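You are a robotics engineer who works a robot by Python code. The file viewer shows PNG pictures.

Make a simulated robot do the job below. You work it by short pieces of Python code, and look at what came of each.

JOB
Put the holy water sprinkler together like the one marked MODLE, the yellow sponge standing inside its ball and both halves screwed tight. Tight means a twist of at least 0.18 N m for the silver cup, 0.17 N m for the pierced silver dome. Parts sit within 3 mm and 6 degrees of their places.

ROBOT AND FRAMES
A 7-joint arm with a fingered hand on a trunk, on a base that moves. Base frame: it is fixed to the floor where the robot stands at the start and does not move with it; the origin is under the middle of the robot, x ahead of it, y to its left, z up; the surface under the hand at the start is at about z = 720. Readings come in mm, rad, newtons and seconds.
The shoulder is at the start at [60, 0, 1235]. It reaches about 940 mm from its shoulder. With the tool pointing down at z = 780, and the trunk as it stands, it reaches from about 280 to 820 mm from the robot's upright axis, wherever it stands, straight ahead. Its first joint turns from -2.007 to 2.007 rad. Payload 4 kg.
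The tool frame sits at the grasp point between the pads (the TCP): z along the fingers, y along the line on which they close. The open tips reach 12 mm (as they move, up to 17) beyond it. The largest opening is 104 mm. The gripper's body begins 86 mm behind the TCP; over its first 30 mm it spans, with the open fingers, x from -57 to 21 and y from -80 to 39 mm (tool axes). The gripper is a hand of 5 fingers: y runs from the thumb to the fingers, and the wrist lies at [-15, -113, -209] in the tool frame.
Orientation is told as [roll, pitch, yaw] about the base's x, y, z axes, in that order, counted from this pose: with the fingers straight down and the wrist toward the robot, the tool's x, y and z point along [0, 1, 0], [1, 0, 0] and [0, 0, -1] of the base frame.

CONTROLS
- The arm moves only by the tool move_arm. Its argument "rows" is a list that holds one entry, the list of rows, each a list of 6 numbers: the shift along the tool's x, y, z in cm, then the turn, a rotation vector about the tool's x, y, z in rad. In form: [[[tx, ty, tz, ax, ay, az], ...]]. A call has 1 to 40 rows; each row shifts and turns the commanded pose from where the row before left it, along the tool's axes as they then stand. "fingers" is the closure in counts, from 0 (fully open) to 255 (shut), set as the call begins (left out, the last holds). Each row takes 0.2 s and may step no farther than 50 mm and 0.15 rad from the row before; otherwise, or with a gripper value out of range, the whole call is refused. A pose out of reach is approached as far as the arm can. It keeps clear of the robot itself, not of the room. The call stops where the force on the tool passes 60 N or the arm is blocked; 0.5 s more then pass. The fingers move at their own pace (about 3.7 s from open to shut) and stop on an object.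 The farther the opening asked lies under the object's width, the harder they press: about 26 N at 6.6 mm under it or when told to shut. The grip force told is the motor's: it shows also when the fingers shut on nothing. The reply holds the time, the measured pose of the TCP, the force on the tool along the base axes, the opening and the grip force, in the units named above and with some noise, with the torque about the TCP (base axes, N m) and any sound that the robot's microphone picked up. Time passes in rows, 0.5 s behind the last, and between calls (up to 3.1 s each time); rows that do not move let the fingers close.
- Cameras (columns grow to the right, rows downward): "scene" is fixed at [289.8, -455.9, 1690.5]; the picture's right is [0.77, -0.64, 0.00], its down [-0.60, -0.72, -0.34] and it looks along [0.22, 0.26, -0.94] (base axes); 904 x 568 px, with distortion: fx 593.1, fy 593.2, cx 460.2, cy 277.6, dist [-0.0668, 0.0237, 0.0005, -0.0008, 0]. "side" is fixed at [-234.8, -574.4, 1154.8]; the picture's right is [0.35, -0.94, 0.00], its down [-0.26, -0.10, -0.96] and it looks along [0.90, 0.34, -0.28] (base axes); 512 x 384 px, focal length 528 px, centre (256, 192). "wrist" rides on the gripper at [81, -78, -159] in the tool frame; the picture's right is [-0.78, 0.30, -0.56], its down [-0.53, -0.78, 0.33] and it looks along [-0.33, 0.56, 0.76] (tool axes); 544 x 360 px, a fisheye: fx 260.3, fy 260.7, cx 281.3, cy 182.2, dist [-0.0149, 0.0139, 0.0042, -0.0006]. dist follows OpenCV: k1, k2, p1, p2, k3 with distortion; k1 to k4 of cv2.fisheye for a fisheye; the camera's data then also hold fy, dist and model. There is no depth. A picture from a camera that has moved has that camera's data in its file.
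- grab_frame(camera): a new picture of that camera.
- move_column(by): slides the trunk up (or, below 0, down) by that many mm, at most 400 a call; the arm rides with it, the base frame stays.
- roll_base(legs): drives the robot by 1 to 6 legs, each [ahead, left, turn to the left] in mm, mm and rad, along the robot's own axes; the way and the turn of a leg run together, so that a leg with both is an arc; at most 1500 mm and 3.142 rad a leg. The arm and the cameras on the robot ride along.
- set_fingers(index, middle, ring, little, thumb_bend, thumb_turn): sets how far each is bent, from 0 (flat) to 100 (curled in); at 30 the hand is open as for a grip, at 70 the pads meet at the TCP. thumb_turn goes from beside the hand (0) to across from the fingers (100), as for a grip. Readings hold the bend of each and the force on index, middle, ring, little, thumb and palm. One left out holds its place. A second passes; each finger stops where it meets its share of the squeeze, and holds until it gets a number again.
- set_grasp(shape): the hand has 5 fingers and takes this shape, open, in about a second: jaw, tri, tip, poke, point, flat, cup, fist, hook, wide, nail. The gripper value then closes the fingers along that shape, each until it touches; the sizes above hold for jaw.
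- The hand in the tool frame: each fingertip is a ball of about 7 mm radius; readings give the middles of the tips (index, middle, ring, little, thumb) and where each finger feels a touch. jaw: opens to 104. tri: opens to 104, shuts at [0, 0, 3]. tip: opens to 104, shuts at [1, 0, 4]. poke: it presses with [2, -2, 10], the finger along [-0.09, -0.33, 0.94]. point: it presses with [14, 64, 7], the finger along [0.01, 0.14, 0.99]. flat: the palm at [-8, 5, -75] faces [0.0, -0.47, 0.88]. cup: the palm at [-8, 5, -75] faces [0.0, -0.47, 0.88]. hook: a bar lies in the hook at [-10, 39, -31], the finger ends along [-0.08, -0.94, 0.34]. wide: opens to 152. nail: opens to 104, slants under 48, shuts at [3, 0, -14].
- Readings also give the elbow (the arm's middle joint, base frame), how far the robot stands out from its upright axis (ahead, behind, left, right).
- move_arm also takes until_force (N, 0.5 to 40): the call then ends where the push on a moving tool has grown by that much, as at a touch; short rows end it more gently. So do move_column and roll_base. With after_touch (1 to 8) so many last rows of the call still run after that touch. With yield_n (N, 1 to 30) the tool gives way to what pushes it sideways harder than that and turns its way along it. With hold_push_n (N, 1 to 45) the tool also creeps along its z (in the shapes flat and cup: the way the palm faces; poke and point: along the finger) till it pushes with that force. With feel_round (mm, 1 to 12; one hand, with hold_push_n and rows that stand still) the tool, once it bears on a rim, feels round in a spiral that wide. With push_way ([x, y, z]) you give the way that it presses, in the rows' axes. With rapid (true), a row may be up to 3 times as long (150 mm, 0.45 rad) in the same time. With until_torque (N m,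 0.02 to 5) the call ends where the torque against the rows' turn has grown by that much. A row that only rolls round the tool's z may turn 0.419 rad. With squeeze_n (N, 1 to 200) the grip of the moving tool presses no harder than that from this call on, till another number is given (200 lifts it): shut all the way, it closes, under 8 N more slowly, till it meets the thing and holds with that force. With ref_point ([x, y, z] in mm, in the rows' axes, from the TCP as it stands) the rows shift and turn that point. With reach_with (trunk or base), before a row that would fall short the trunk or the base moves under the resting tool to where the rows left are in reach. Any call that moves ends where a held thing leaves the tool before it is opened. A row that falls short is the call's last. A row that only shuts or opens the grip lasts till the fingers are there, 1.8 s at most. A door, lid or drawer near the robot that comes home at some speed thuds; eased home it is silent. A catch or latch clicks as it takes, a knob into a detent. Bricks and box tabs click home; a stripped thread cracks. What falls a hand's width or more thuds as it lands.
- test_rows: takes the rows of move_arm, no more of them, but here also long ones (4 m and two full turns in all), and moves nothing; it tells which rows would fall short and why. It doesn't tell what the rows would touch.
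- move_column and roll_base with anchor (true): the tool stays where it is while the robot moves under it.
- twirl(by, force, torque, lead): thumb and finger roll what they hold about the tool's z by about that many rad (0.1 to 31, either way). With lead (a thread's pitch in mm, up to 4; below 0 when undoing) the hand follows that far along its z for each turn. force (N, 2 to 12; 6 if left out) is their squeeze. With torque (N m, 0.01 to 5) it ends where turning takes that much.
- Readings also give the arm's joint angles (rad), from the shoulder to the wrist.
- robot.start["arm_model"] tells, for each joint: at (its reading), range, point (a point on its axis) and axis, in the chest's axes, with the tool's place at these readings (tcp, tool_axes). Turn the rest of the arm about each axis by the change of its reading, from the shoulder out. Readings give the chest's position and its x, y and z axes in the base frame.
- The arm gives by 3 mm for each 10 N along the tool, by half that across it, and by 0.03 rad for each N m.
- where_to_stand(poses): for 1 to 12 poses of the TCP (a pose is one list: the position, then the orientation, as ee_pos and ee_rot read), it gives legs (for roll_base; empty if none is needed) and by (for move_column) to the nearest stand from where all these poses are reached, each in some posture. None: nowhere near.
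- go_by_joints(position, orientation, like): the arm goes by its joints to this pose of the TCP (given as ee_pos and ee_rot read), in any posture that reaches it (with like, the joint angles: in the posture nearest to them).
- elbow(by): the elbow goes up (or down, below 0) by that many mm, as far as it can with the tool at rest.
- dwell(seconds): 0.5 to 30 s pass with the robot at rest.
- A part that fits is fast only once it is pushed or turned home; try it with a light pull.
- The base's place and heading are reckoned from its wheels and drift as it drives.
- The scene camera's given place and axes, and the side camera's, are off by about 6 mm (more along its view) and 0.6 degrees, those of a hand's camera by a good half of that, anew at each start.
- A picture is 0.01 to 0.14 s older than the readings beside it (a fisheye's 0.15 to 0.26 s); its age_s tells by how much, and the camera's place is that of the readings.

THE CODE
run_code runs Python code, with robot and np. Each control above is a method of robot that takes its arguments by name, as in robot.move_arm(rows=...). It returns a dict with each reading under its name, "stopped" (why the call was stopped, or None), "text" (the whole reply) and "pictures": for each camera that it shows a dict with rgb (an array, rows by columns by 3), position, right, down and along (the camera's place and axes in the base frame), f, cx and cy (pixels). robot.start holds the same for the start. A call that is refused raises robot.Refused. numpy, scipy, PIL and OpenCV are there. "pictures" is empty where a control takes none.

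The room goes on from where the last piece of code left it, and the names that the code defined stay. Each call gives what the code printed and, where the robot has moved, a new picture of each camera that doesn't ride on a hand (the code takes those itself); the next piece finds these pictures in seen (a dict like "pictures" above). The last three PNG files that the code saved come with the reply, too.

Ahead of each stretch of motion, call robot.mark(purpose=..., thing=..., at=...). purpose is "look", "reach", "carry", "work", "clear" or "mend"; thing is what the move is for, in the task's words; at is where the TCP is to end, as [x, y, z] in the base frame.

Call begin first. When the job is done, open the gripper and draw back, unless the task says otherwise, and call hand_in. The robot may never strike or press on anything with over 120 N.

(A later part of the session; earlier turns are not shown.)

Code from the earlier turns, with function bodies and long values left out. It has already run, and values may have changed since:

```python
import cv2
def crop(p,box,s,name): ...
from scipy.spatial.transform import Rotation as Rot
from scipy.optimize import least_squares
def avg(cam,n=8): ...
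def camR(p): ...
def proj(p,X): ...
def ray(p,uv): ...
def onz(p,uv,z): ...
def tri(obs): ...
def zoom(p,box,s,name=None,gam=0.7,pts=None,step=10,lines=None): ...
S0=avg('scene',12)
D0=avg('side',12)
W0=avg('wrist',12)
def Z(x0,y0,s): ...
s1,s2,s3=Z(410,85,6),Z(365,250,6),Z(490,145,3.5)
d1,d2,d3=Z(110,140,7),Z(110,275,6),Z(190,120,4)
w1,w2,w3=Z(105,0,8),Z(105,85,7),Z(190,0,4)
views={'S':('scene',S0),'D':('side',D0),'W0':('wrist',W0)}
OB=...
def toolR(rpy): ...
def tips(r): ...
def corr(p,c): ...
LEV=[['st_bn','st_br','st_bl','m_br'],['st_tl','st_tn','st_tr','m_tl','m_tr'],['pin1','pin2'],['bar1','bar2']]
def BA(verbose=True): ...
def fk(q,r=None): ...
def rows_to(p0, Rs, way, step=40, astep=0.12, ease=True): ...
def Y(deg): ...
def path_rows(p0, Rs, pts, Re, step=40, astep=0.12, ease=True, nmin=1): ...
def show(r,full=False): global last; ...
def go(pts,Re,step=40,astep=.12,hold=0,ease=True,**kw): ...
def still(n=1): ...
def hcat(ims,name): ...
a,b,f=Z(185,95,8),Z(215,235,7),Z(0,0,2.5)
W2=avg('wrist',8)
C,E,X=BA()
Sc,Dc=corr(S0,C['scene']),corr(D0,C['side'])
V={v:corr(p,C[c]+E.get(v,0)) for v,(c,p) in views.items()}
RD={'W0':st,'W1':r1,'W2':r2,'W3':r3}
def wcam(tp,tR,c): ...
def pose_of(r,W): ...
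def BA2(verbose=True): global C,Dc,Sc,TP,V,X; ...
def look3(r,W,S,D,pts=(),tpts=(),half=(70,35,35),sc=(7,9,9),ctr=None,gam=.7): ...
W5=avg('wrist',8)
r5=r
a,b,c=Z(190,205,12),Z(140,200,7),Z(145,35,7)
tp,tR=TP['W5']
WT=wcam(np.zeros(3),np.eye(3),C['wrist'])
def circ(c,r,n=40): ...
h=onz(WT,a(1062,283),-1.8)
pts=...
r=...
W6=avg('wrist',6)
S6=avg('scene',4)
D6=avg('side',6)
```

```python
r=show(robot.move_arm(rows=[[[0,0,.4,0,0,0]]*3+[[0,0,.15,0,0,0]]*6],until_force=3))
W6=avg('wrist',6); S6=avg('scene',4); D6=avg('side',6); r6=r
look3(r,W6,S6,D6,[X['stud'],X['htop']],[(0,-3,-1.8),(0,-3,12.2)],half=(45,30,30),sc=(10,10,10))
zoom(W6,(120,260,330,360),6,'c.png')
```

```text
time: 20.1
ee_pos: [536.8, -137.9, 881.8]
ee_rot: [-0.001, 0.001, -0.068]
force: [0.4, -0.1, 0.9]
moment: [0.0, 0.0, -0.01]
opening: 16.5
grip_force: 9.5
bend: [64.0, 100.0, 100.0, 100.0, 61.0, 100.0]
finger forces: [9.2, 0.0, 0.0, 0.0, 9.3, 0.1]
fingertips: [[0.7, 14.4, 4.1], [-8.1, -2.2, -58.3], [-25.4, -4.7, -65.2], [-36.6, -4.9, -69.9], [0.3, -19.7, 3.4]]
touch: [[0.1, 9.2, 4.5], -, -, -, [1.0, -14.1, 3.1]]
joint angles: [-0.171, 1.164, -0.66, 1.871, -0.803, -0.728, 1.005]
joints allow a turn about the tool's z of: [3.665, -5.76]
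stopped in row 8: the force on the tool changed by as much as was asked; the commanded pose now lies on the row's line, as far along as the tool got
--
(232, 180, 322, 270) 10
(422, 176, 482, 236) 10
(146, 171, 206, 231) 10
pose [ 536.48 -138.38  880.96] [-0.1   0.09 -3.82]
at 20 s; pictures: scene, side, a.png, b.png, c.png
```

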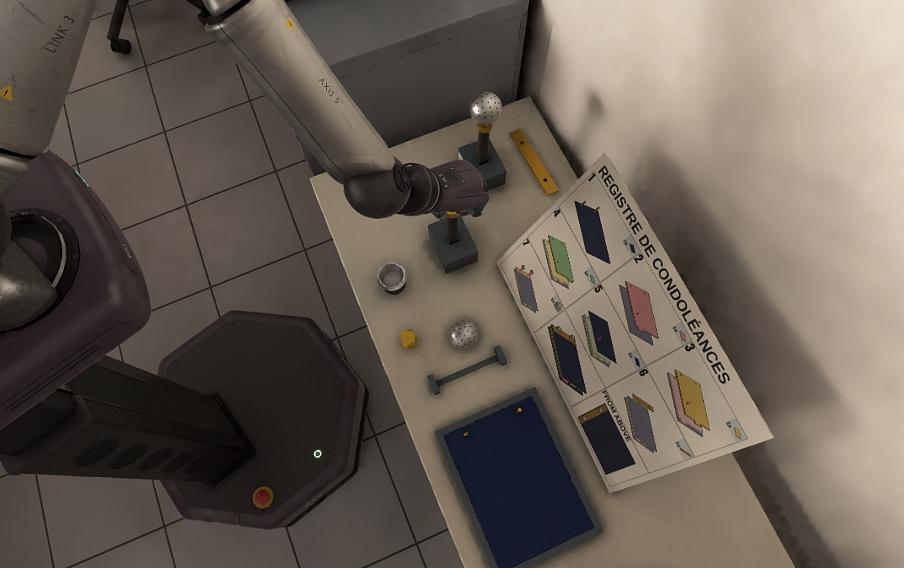

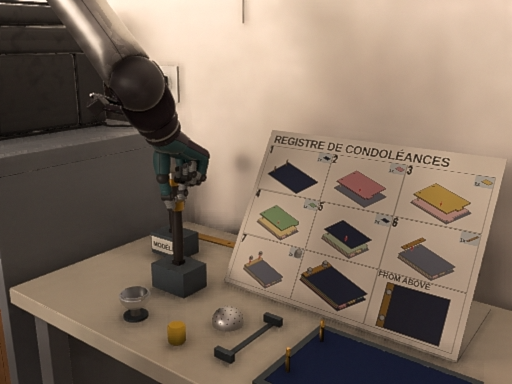

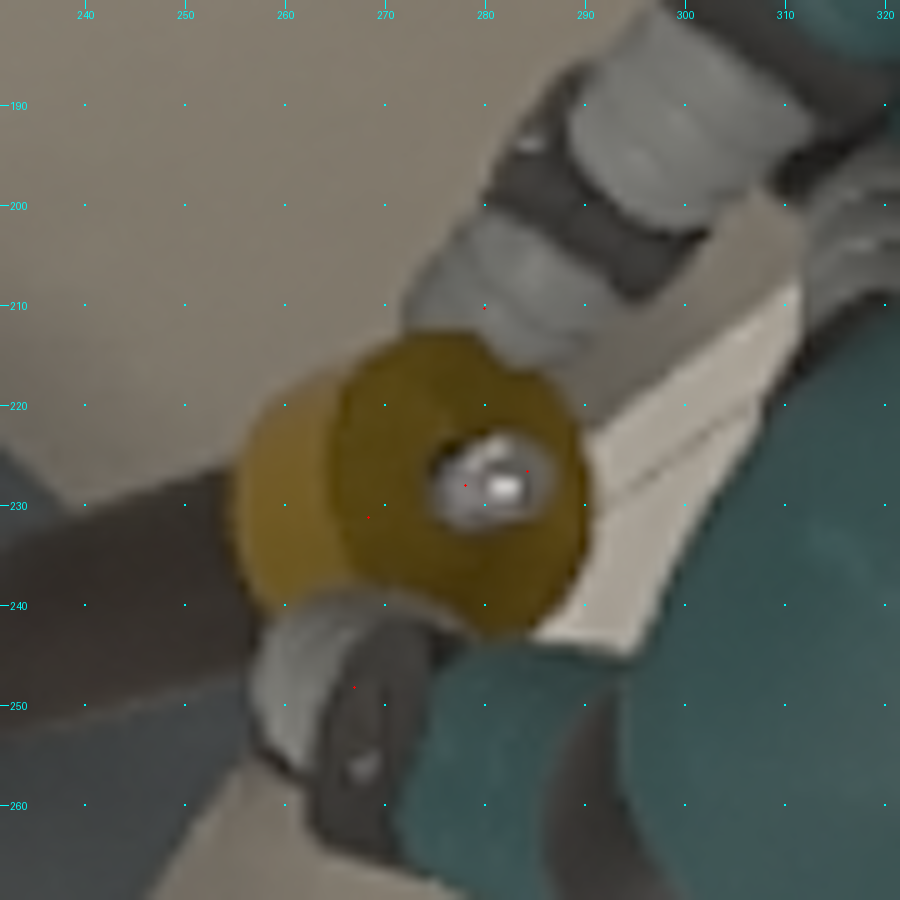

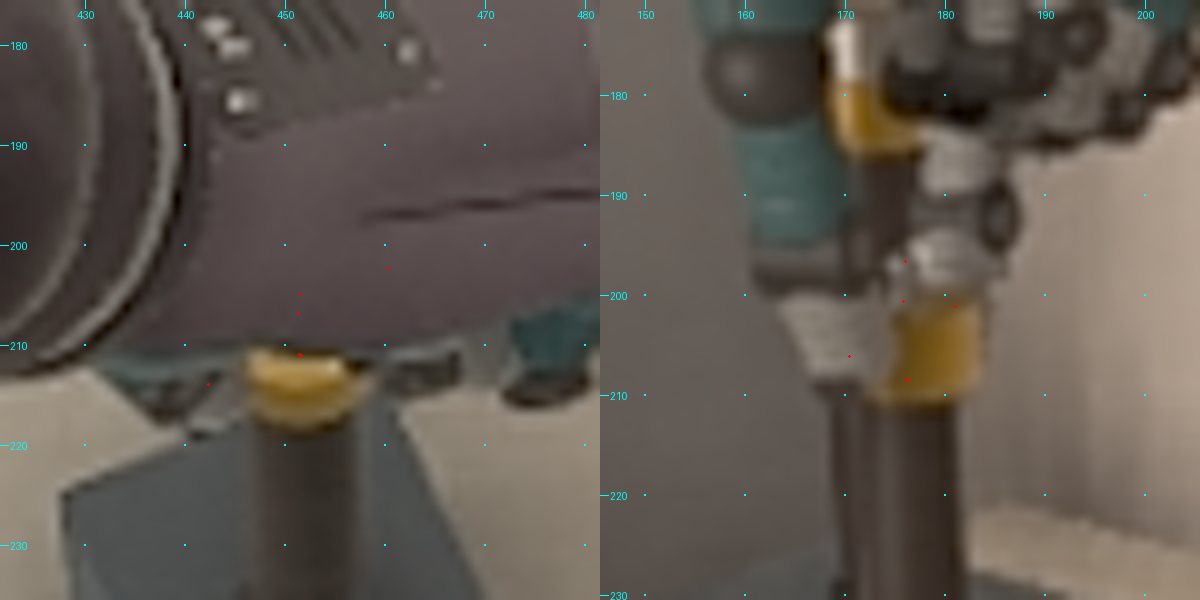

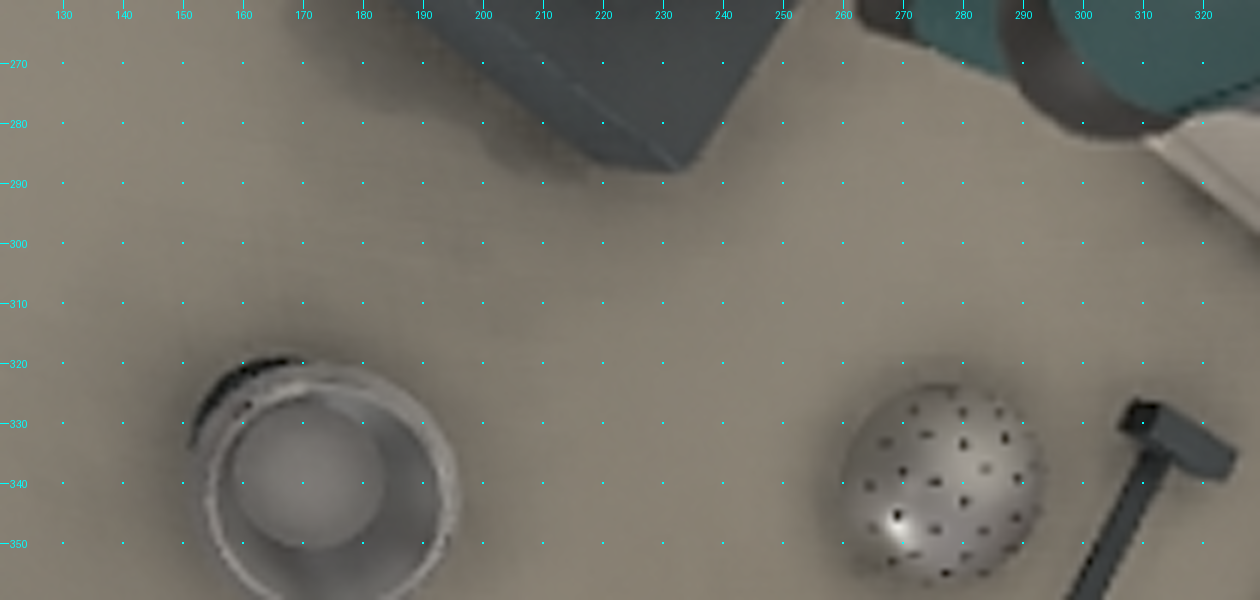

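```python
def sph(p,c,r,n=48):
    d=np.array(c)-p['position']; L=np.linalg.norm(d); d/=L; e1=np.cross(d,[0,0,1.]); e1/=np.linalg.norm(e1); e2=np.cross(d,e1)
    t=np.linspace(0,2*np.pi,n,endpoint=False); return np.array(c)-d*r*r/L+r*np.sqrt(1-r*r/L/L)*(np.outer(np.cos(t),e1)+np.outer(np.sin(t),e2))
def ov(p,pc,P,ctr,h,s,gam=.7):
    u,v=[int(t) for t in proj(pc,ctr)[0]]; H,Wd=p['rgb'].shape[:2]
    box=(max(u-h,0),max(v-h,0),min(u+h,Wd),min(v+h,H)); return zoom(p,box,s,pts=proj(pc,P),gam=gam,step=1000)
cx,cy=X['cup'][:2]
def cupm(pc,c): return np.r_[circ(c,25),circ(c+[0,0,4],22.5),circ(c-[0,0,37],7.5,16),sph(pc,c,25,30)]
cc=np.array([cx,cy,759.5])
hcat([ov(p,pc,np.r_[cupm(pc,cc),circ([cx,cy,721.5],21)],cc-[0,0,10],h,s) for p,pc,h,s in[(D0,Dc,24,10),(W0,V['W0'],20,12),(W5,V['W5'],24,10)]],'a.png')
hcat([ov(p,pc,np.r_[sph(pc,X['ball'],25),circ(X['ball'],25),circ(X['ball']-[0,0,37],12),circ(X['ball']-[0,0,37],7.5),circ(X['ball']-[0,0,51],12)],X['ball']-[0,0,12],h,s) for p,pc,h,s in[(D0,Dc,24,10),(W2,V['W2'],56,7)]],'b.png')
dm=tri([(Sc,s2(592,507)),(V['W5'],Z(140,200,7)(824,941)),(V['W1'],Z(215,235,7)(668,722))]); print(dm)
dc=onz(V['W5'],Z(140,200,7)(823,941),721.5); print(dc,onz(Sc,s2(592,507),721.5))
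hcat([ov(p,pc,np.r_[circ(dc,25),sph(pc,dc,25)],dc,h,s) for p,pc,h,s in[(D0,Dc,24,10),(S0,Sc,20,12),(W5,V['W5'],24,10)]],'c.png')
```

```text
(array([ 446.79, -272.07,  725.12]), [array([-0.3,  0.2]), array([ 0.1, -0.3]), array([0.1, 0. ])])
[ 446.05 -274.02  721.5 ] [ 447.99 -271.45  721.5 ]
at 20 s; pictures: a.png, b.png, c.png
```

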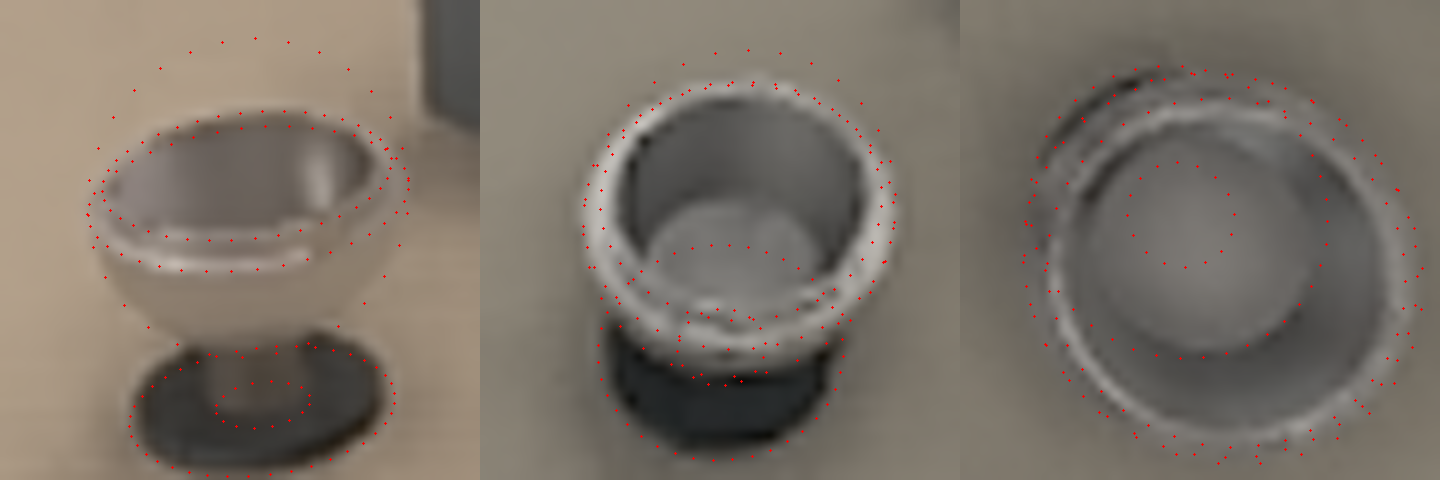

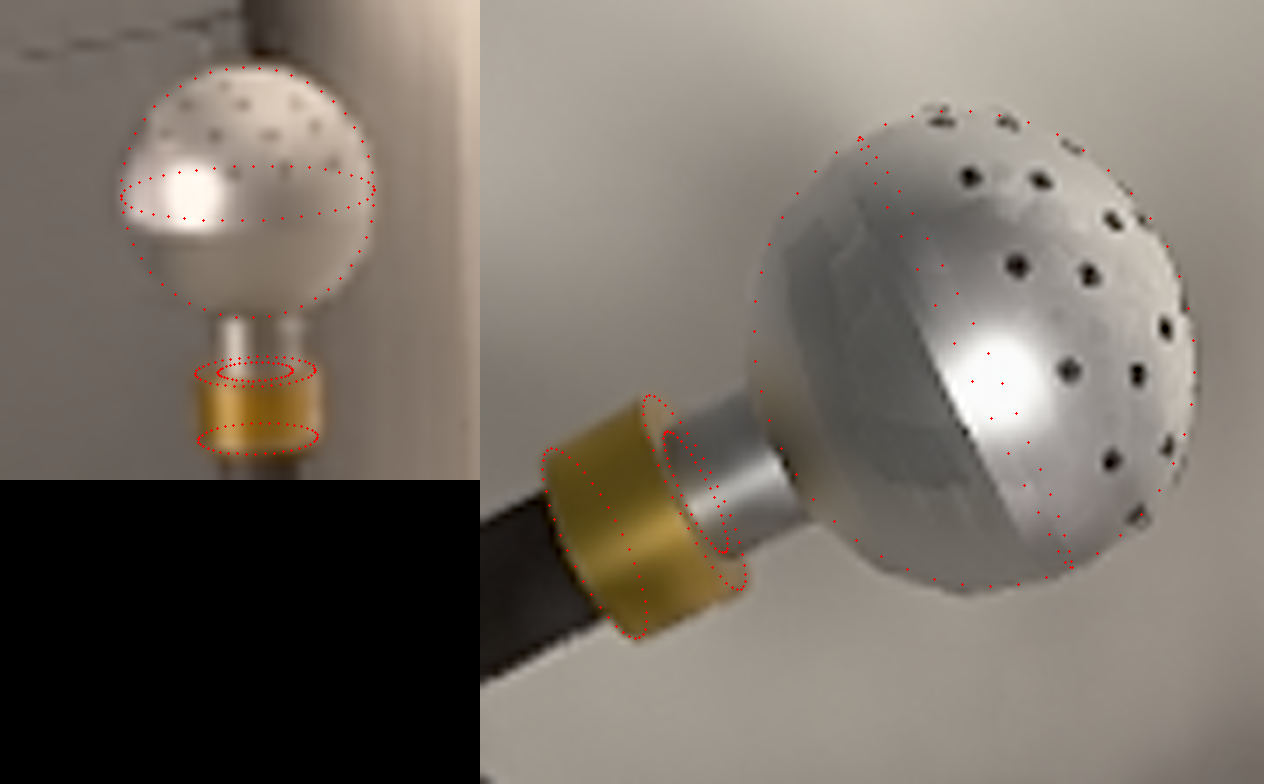

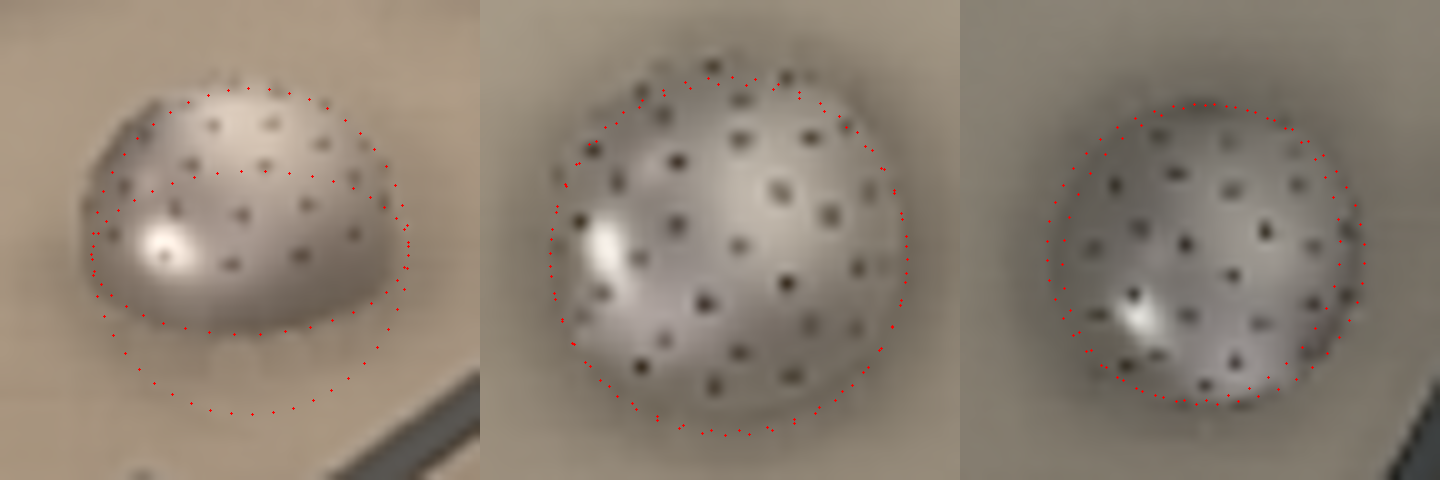

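```python
robot.mark(purpose='clear',thing='brass collar',at=[536,-138,930])
r=show(robot.move_arm(rows=[[[0]*6]],fingers=165))
robot.mark(purpose='reach',thing='silver cup',at=[414,-125,761])
r=go([(536,-138,950),(425,-126,925),(414,-125.3,800)],Y(-4),step=35,fingers=93,hold=1)
W7=avg('wrist',8); S7=avg('scene',4); D7=avg('side',8); r7=r
look3(r,W7,S7,D7,np.r_[circ(cc,25),circ(cc+[0,0,4],22)],half=(70,40,45),sc=(7,8,8),ctr=cc+[0,0,15])
zoom(W7,(0,0,544,360),2.5,'c.png',step=40,pts=proj(wcam(*pose_of(r,W7),C['wrist']),np.array(list(X.values()))))
```

```text
time: 21.5
ee_pos: [535.0, -138.1, 880.3]
ee_rot: [-0.001, 0.001, -0.068]
force: [-0.7, -0.4, 0.0]
mean force: [-0.11, -0.11, 0.36]
moment: [-0.03, 0.01, 0.0]
opening: 37.0
grip_force: 0.1
bend: [55.0, 93.0, 96.0, 97.0, 56.0, 100.0]
finger forces: [0.1, 0.0, 0.0, 0.0, 0.1, 0.1]
fingertips: [[0.4, 24.9, 3.8], [-7.7, -4.0, -48.2], [-24.8, -7.2, -56.7], [-36.6, -7.0, -63.1], [0.2, -26.5, 3.2]]
joint angles: [-0.171, 1.164, -0.66, 1.873, -0.799, -0.73, 1.004]
joints allow a turn about the tool's z of: [3.665, -5.76]
--
time: 24.1
ee_pos: [414.7, -125.0, 800.7]
ee_rot: [0.0, 0.001, -0.068]
force: [0.4, 0.3, -0.2]
moment: [-0.02, -0.01, 0.02]
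opening: 67.5
grip_force: 0.1
bend: [44.0, 93.0, 95.0, 96.0, 44.0, 100.0]
finger forces: [0.1, 0.0, 0.0, 0.0, 0.1, 0.0]
fingertips: [[-0.3, 39.1, 4.2], [-7.6, -4.6, -46.0], [-25.5, -7.0, -55.6], [-36.2, -7.8, -62.1], [0.7, -41.4, 3.2]]
joint angles: [-0.147, 1.414, -0.574, 2.082, -0.438, -1.068, 0.667]
joints allow a turn about the tool's z of: [4.189, -4.887]
--
(190, 163, 330, 303) 7
(350, 232, 430, 312) 8
(88, 240, 178, 330) 8
pose [ 414.32 -124.89  801.02] [ 0.02  0.03 -3.9 ]
at 24 s; pictures: scene, side, a.png, b.png, c.png
```

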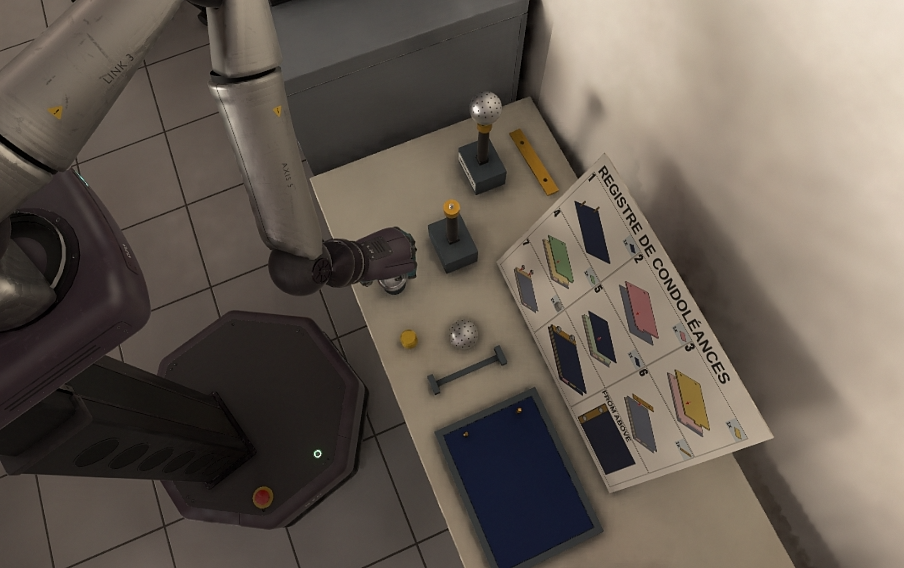

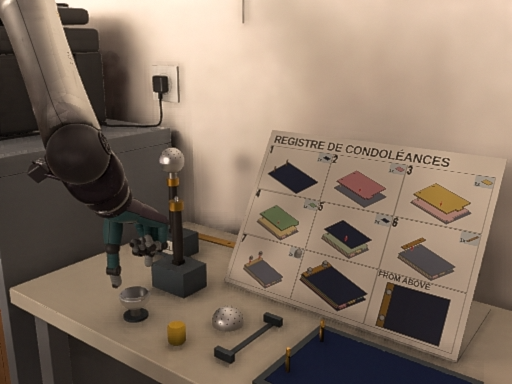

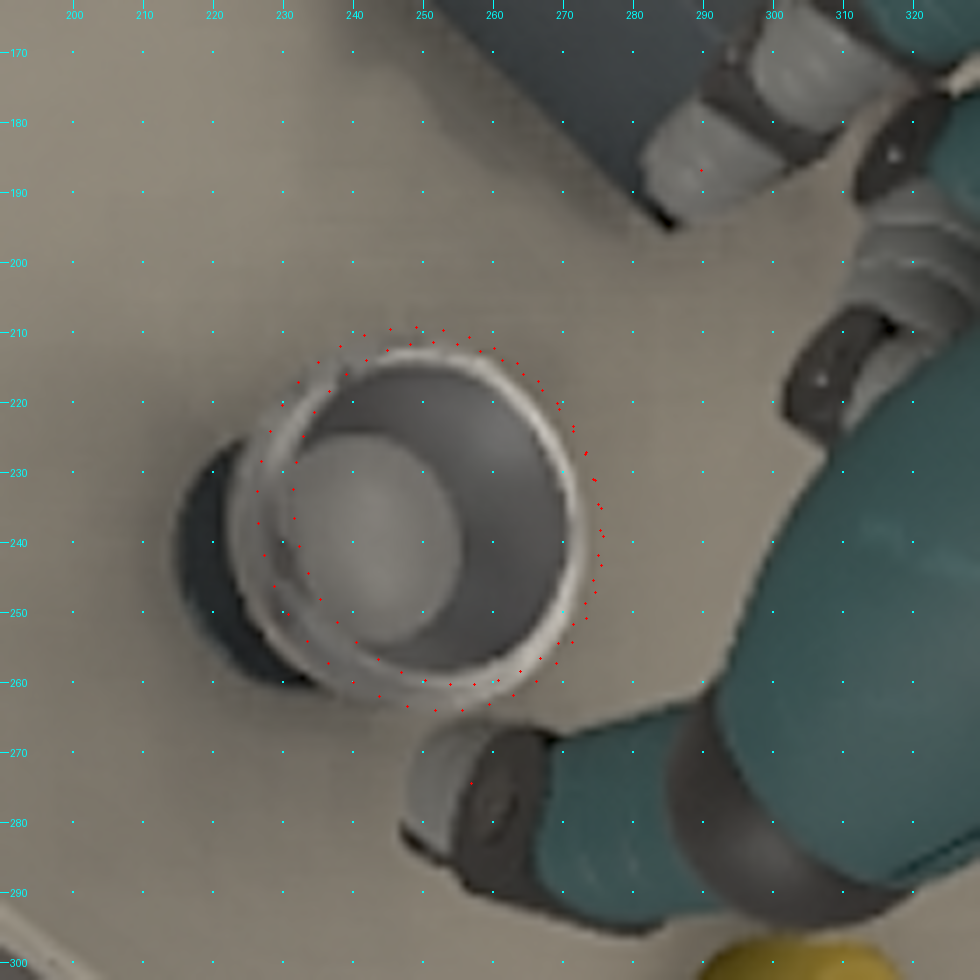

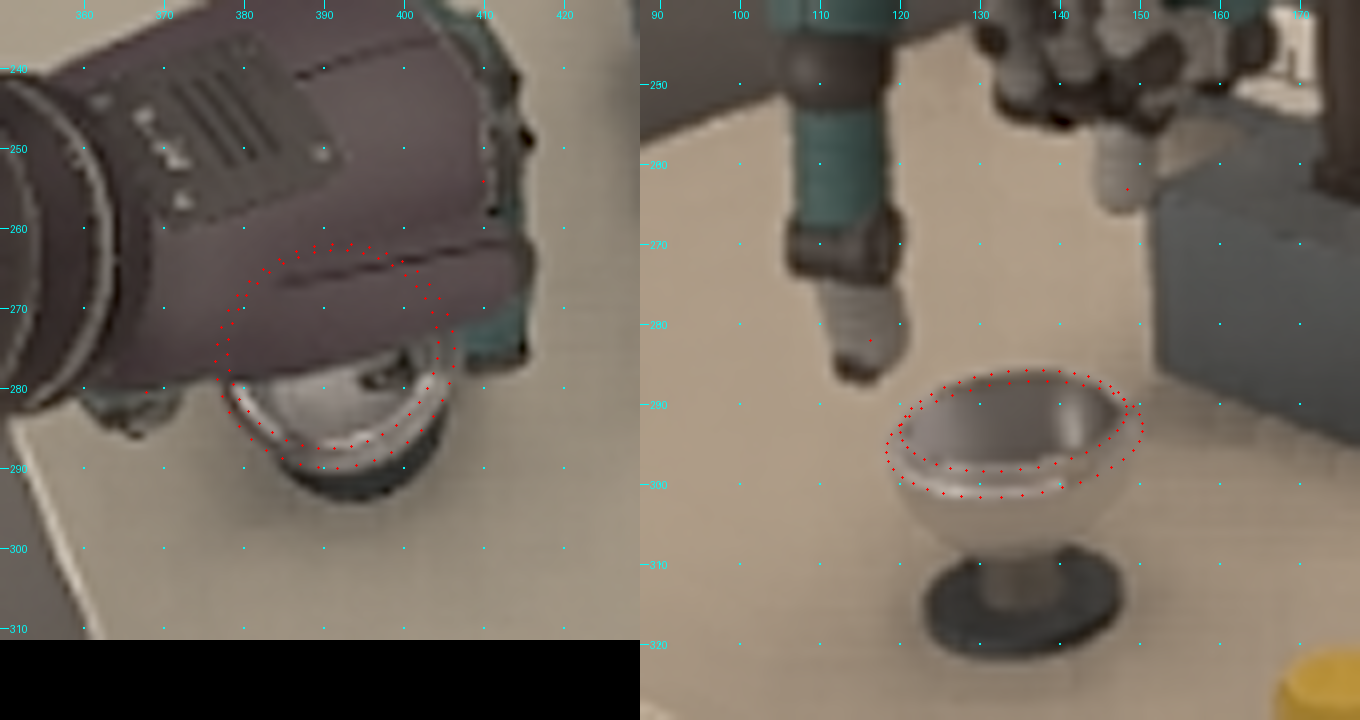

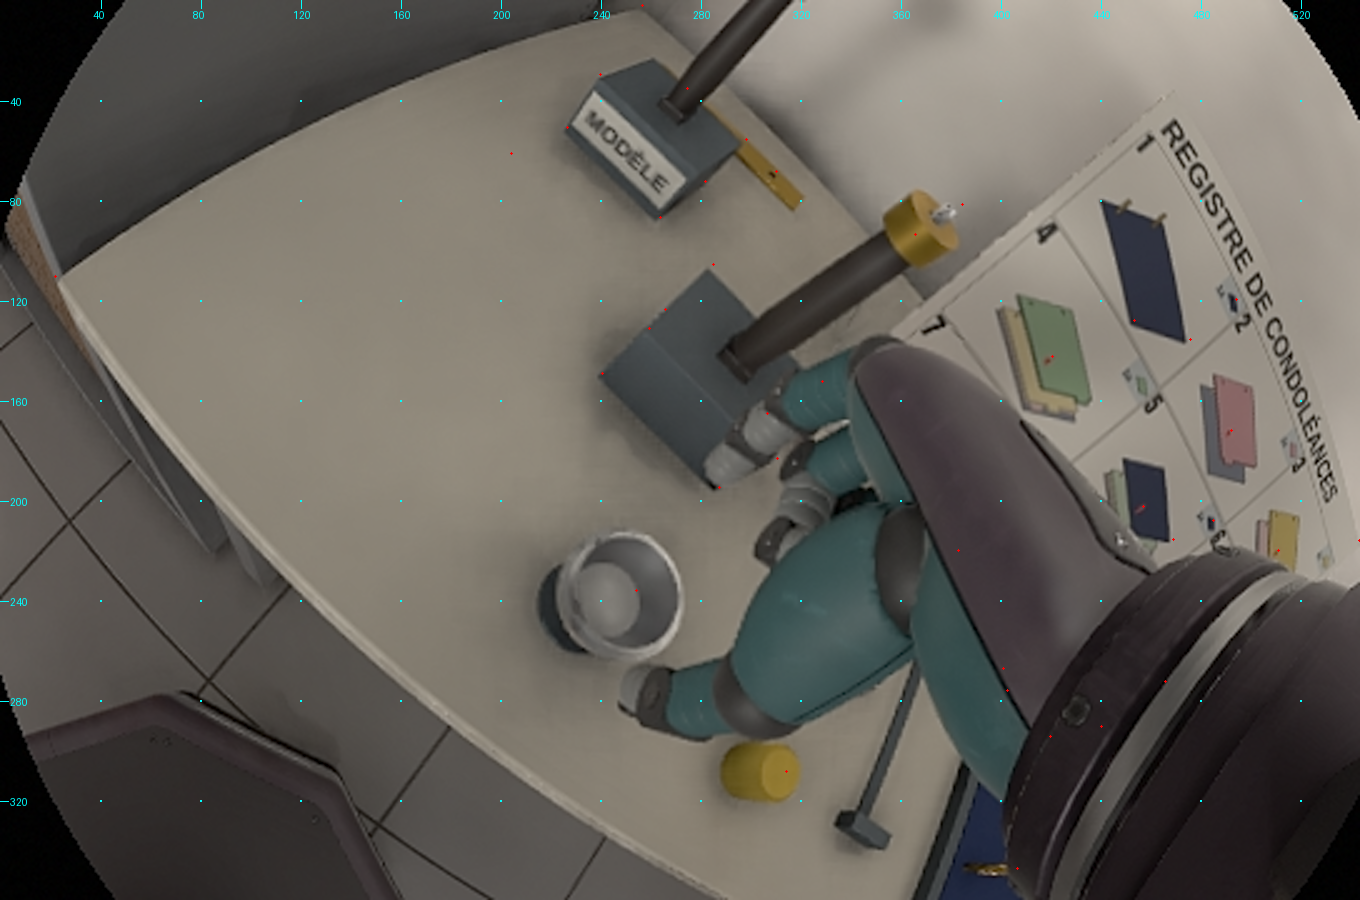

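```python
W7b=avg('wrist',8); D7b=avg('side',8)
print(W7['position'],W7b['position'],W7['age_s'],W7b['age_s'])
g1=cv2.cvtColor(W7['rgb'],cv2.COLOR_RGB2GRAY).astype(np.float32); g2=cv2.cvtColor(W7b['rgb'],cv2.COLOR_RGB2GRAY).astype(np.float32)
print(cv2.phaseCorrelate(g1[60:124,330:394].copy(),g2[60:124,330:394].copy()))
look3(r,W7b,S7,D7b,np.r_[circ(cc,25),circ(cc+[0,0,4],22)],half=(70,40,45),sc=(7,8,8),ctr=cc+[0,0,15])
zoom(W7b,(215,10,525,240),4.5,'c.png',step=20,pts=proj(wcam(*pose_of(r,W7b),C['wrist']),np.array(list(X.values()))))
```

```text
[342.  -39.  960.1] [342.  -39.  960.1] 0.23 0.23
((0.049841169195072865, -0.010870154933513732), 0.9999392562313005)
(190, 163, 330, 303) 7
(350, 232, 430, 312) 8
(88, 240, 178, 330) 8
pose [ 414.32 -124.89  801.02] [ 0.02  0.03 -3.9 ]
at 24 s; pictures: a.png, b.png, c.png
```

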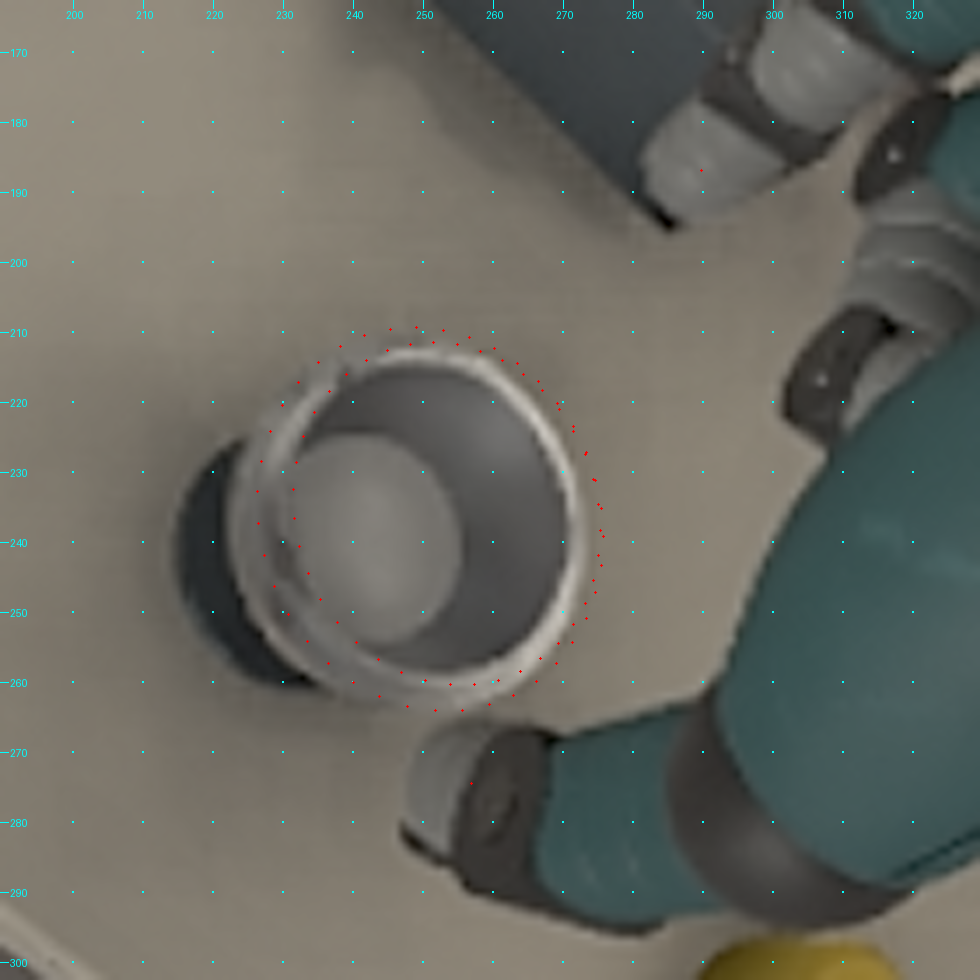

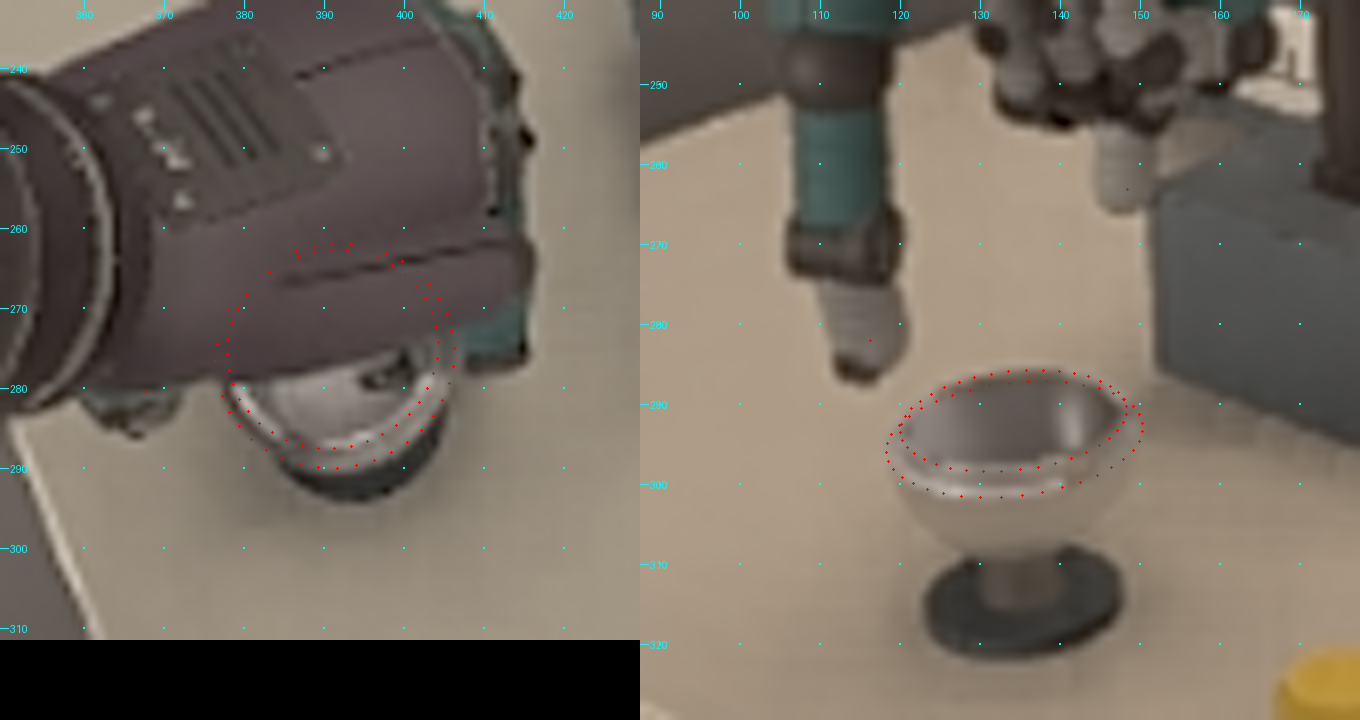

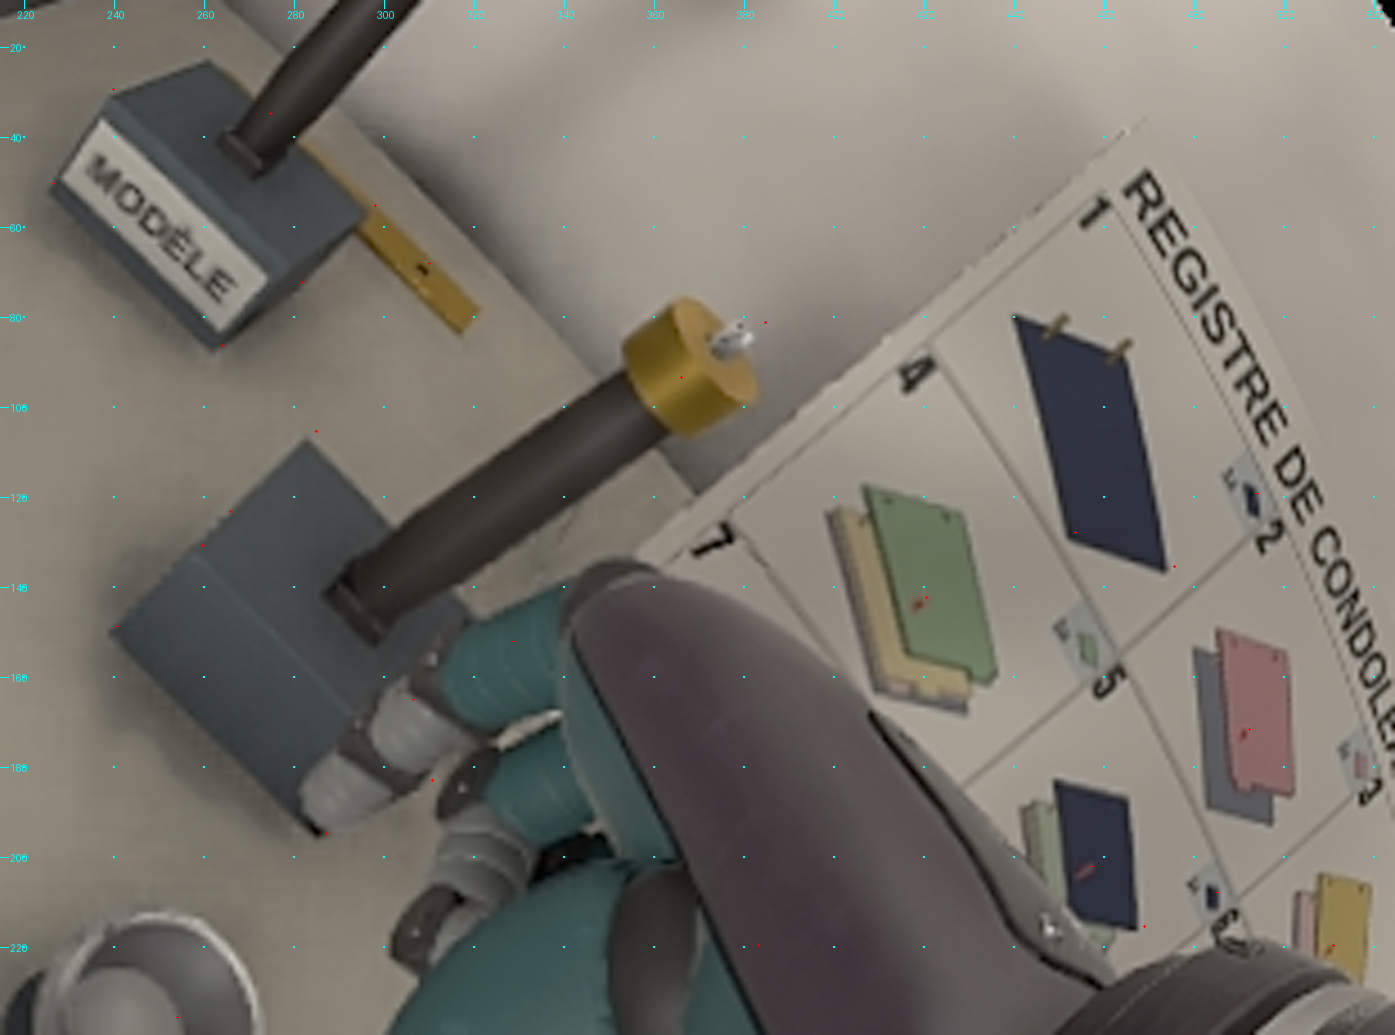

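```python
c=Z(215,10,4.5); a=Z(190,163,7)
o7={'m_bl':c(48,191),'m_tl':c(107,98),'m_tr':c(367,211),'m_bn':c(216,352),'bar2':c(423,271),'st_tb':c(306,437),'st_bl':c(108,633),'st_bn':c(318,839),'st_tl':c(193,553),'stud':c(749,333),'p1':c(1167,574),'p2':c(1068,538),'p5':c(918,604),'p3':c(1243,735),'p6':c(1084,873),'p7':c(1137,931),'p12':c(1252,501),'tab_f':f(58,279)}
def resect(o,tp,tR):
    def res(x):
        cam=wcam(tp+x[:3],Rot.from_rotvec(x[3:]).as_matrix()@tR,C['wrist'])
        return np.r_[((proj(cam,[X[k] for k in o])-np.array(list(o.values())))/.4).ravel(),x[:3]/5,x[3:]/.004]
    s=least_squares(res,np.zeros(6),loss='soft_l1'); x=s.x; print('resect',x[:3],np.degrees(x[3:]),'rms',np.sqrt(np.mean(s.fun**2)))
    return tp+x[:3],Rot.from_rotvec(x[3:]).as_matrix()@tR
P7=resect(o7,*pose_of(r7,W7)); V7=wcam(*P7,C['wrist'])
print(onz(V7,f(780,772),748.8))
hcat([ov(W7,V7,np.r_[circ(cc,25),circ(cc+[0,0,3.5],22),circ(cc+[0,0,3.5],20),circ(cc-[0,0,14],15.5),circ([cx,cy,723.5],20)],cc,45,9),
 ov(W7,V7,np.r_[circ(X['sponge'],13),circ(X['sponge']-[0,0,27.3],13)],X['sponge']-[0,0,14],30,9)],'a.png')
```

```text
resect [ 0.51 -1.04  3.69] [0.02 0.02 0.22] rms 0.5488949812923057
[ 371.35 -223.34  748.8 ]
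at 24 s; pictures: a.png
```

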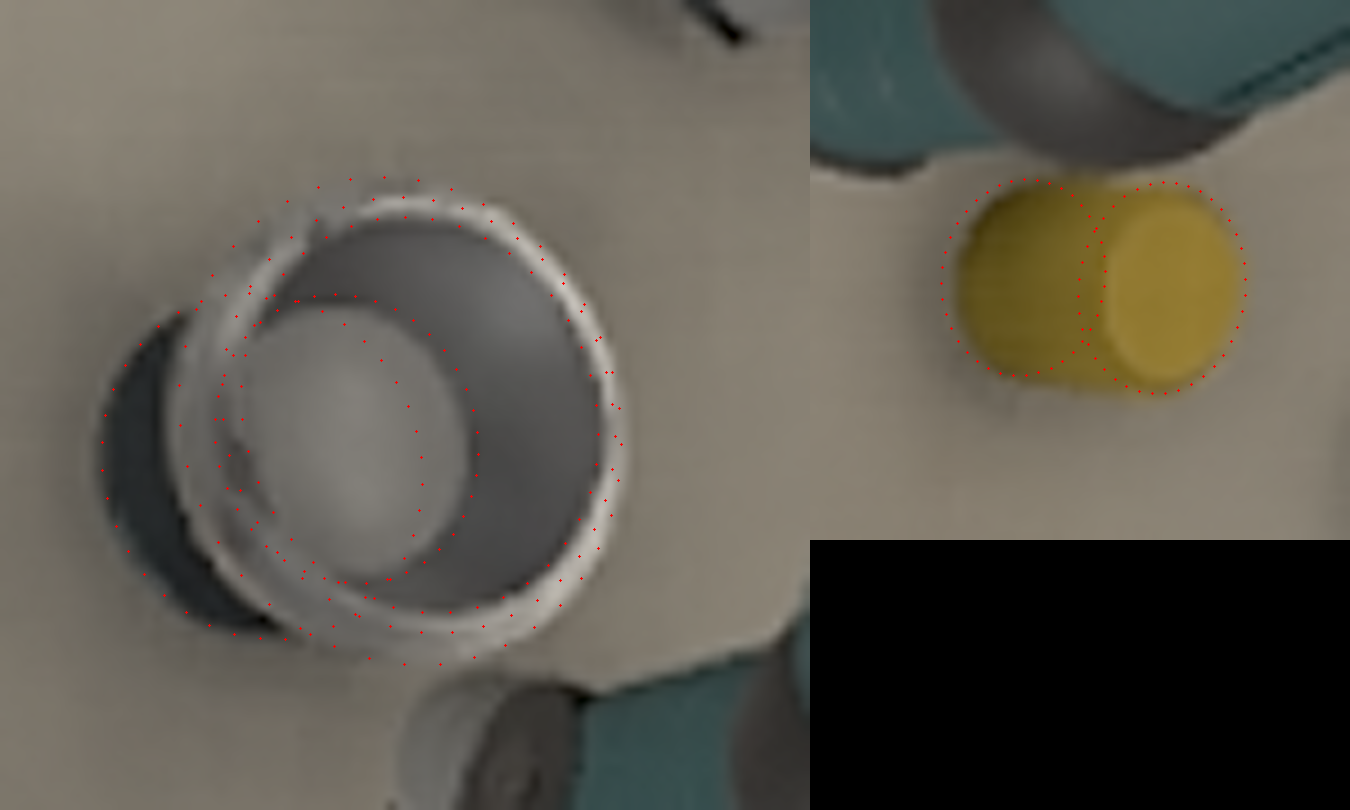

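```python
r=show(robot.move_arm(rows=[[[0,-.01,.7,0,0,0],[0,-.01,1.1,0,0,0],[0,-.01,1.1,0,0,0],[0,0,.7,0,0,0],[0,0,.33,0,0,0],[0]*6,[0]*6]]))
W8=avg('wrist',8); S8=avg('scene',4); D8=avg('side',8); r8=r
look3(r,W8,S8,D8,np.r_[circ(cc,25),circ(cc+[0,0,4],22)],half=(70,40,45),sc=(7,8,8),ctr=cc)
```

```text
time: 25.5
ee_pos: [414.6, -125.1, 761.7]
ee_rot: [0.0, 0.001, -0.068]
force: [0.6, 0.1, -1.3]
mean force: [0.04, -0.51, 0.3]
moment: [0.03, -0.01, 0.01]
opening: 67.5
grip_force: 0.0
bend: [44.0, 93.0, 95.0, 96.0, 44.0, 100.0]
finger forces: [0.0, 0.0, 0.1, 0.1, 0.0, 0.0]
fingertips: [[-0.3, 39.1, 4.2], [-7.6, -4.6, -46.0], [-25.5, -7.0, -55.6], [-36.2, -7.8, -62.1], [0.7, -41.4, 3.2]]
joint angles: [-0.122, 1.518, -0.527, 1.991, -0.372, -1.068, 0.635]
joints allow a turn about the tool's z of: [4.189, -3.142]
--
(205, 158, 345, 298) 7
(351, 235, 431, 315) 8
(89, 249, 179, 339) 8
pose [ 414.9  -125.46  761.69] [-0.01  0.05 -3.84]
at 26 s; pictures: scene, side, a.png, b.png
```

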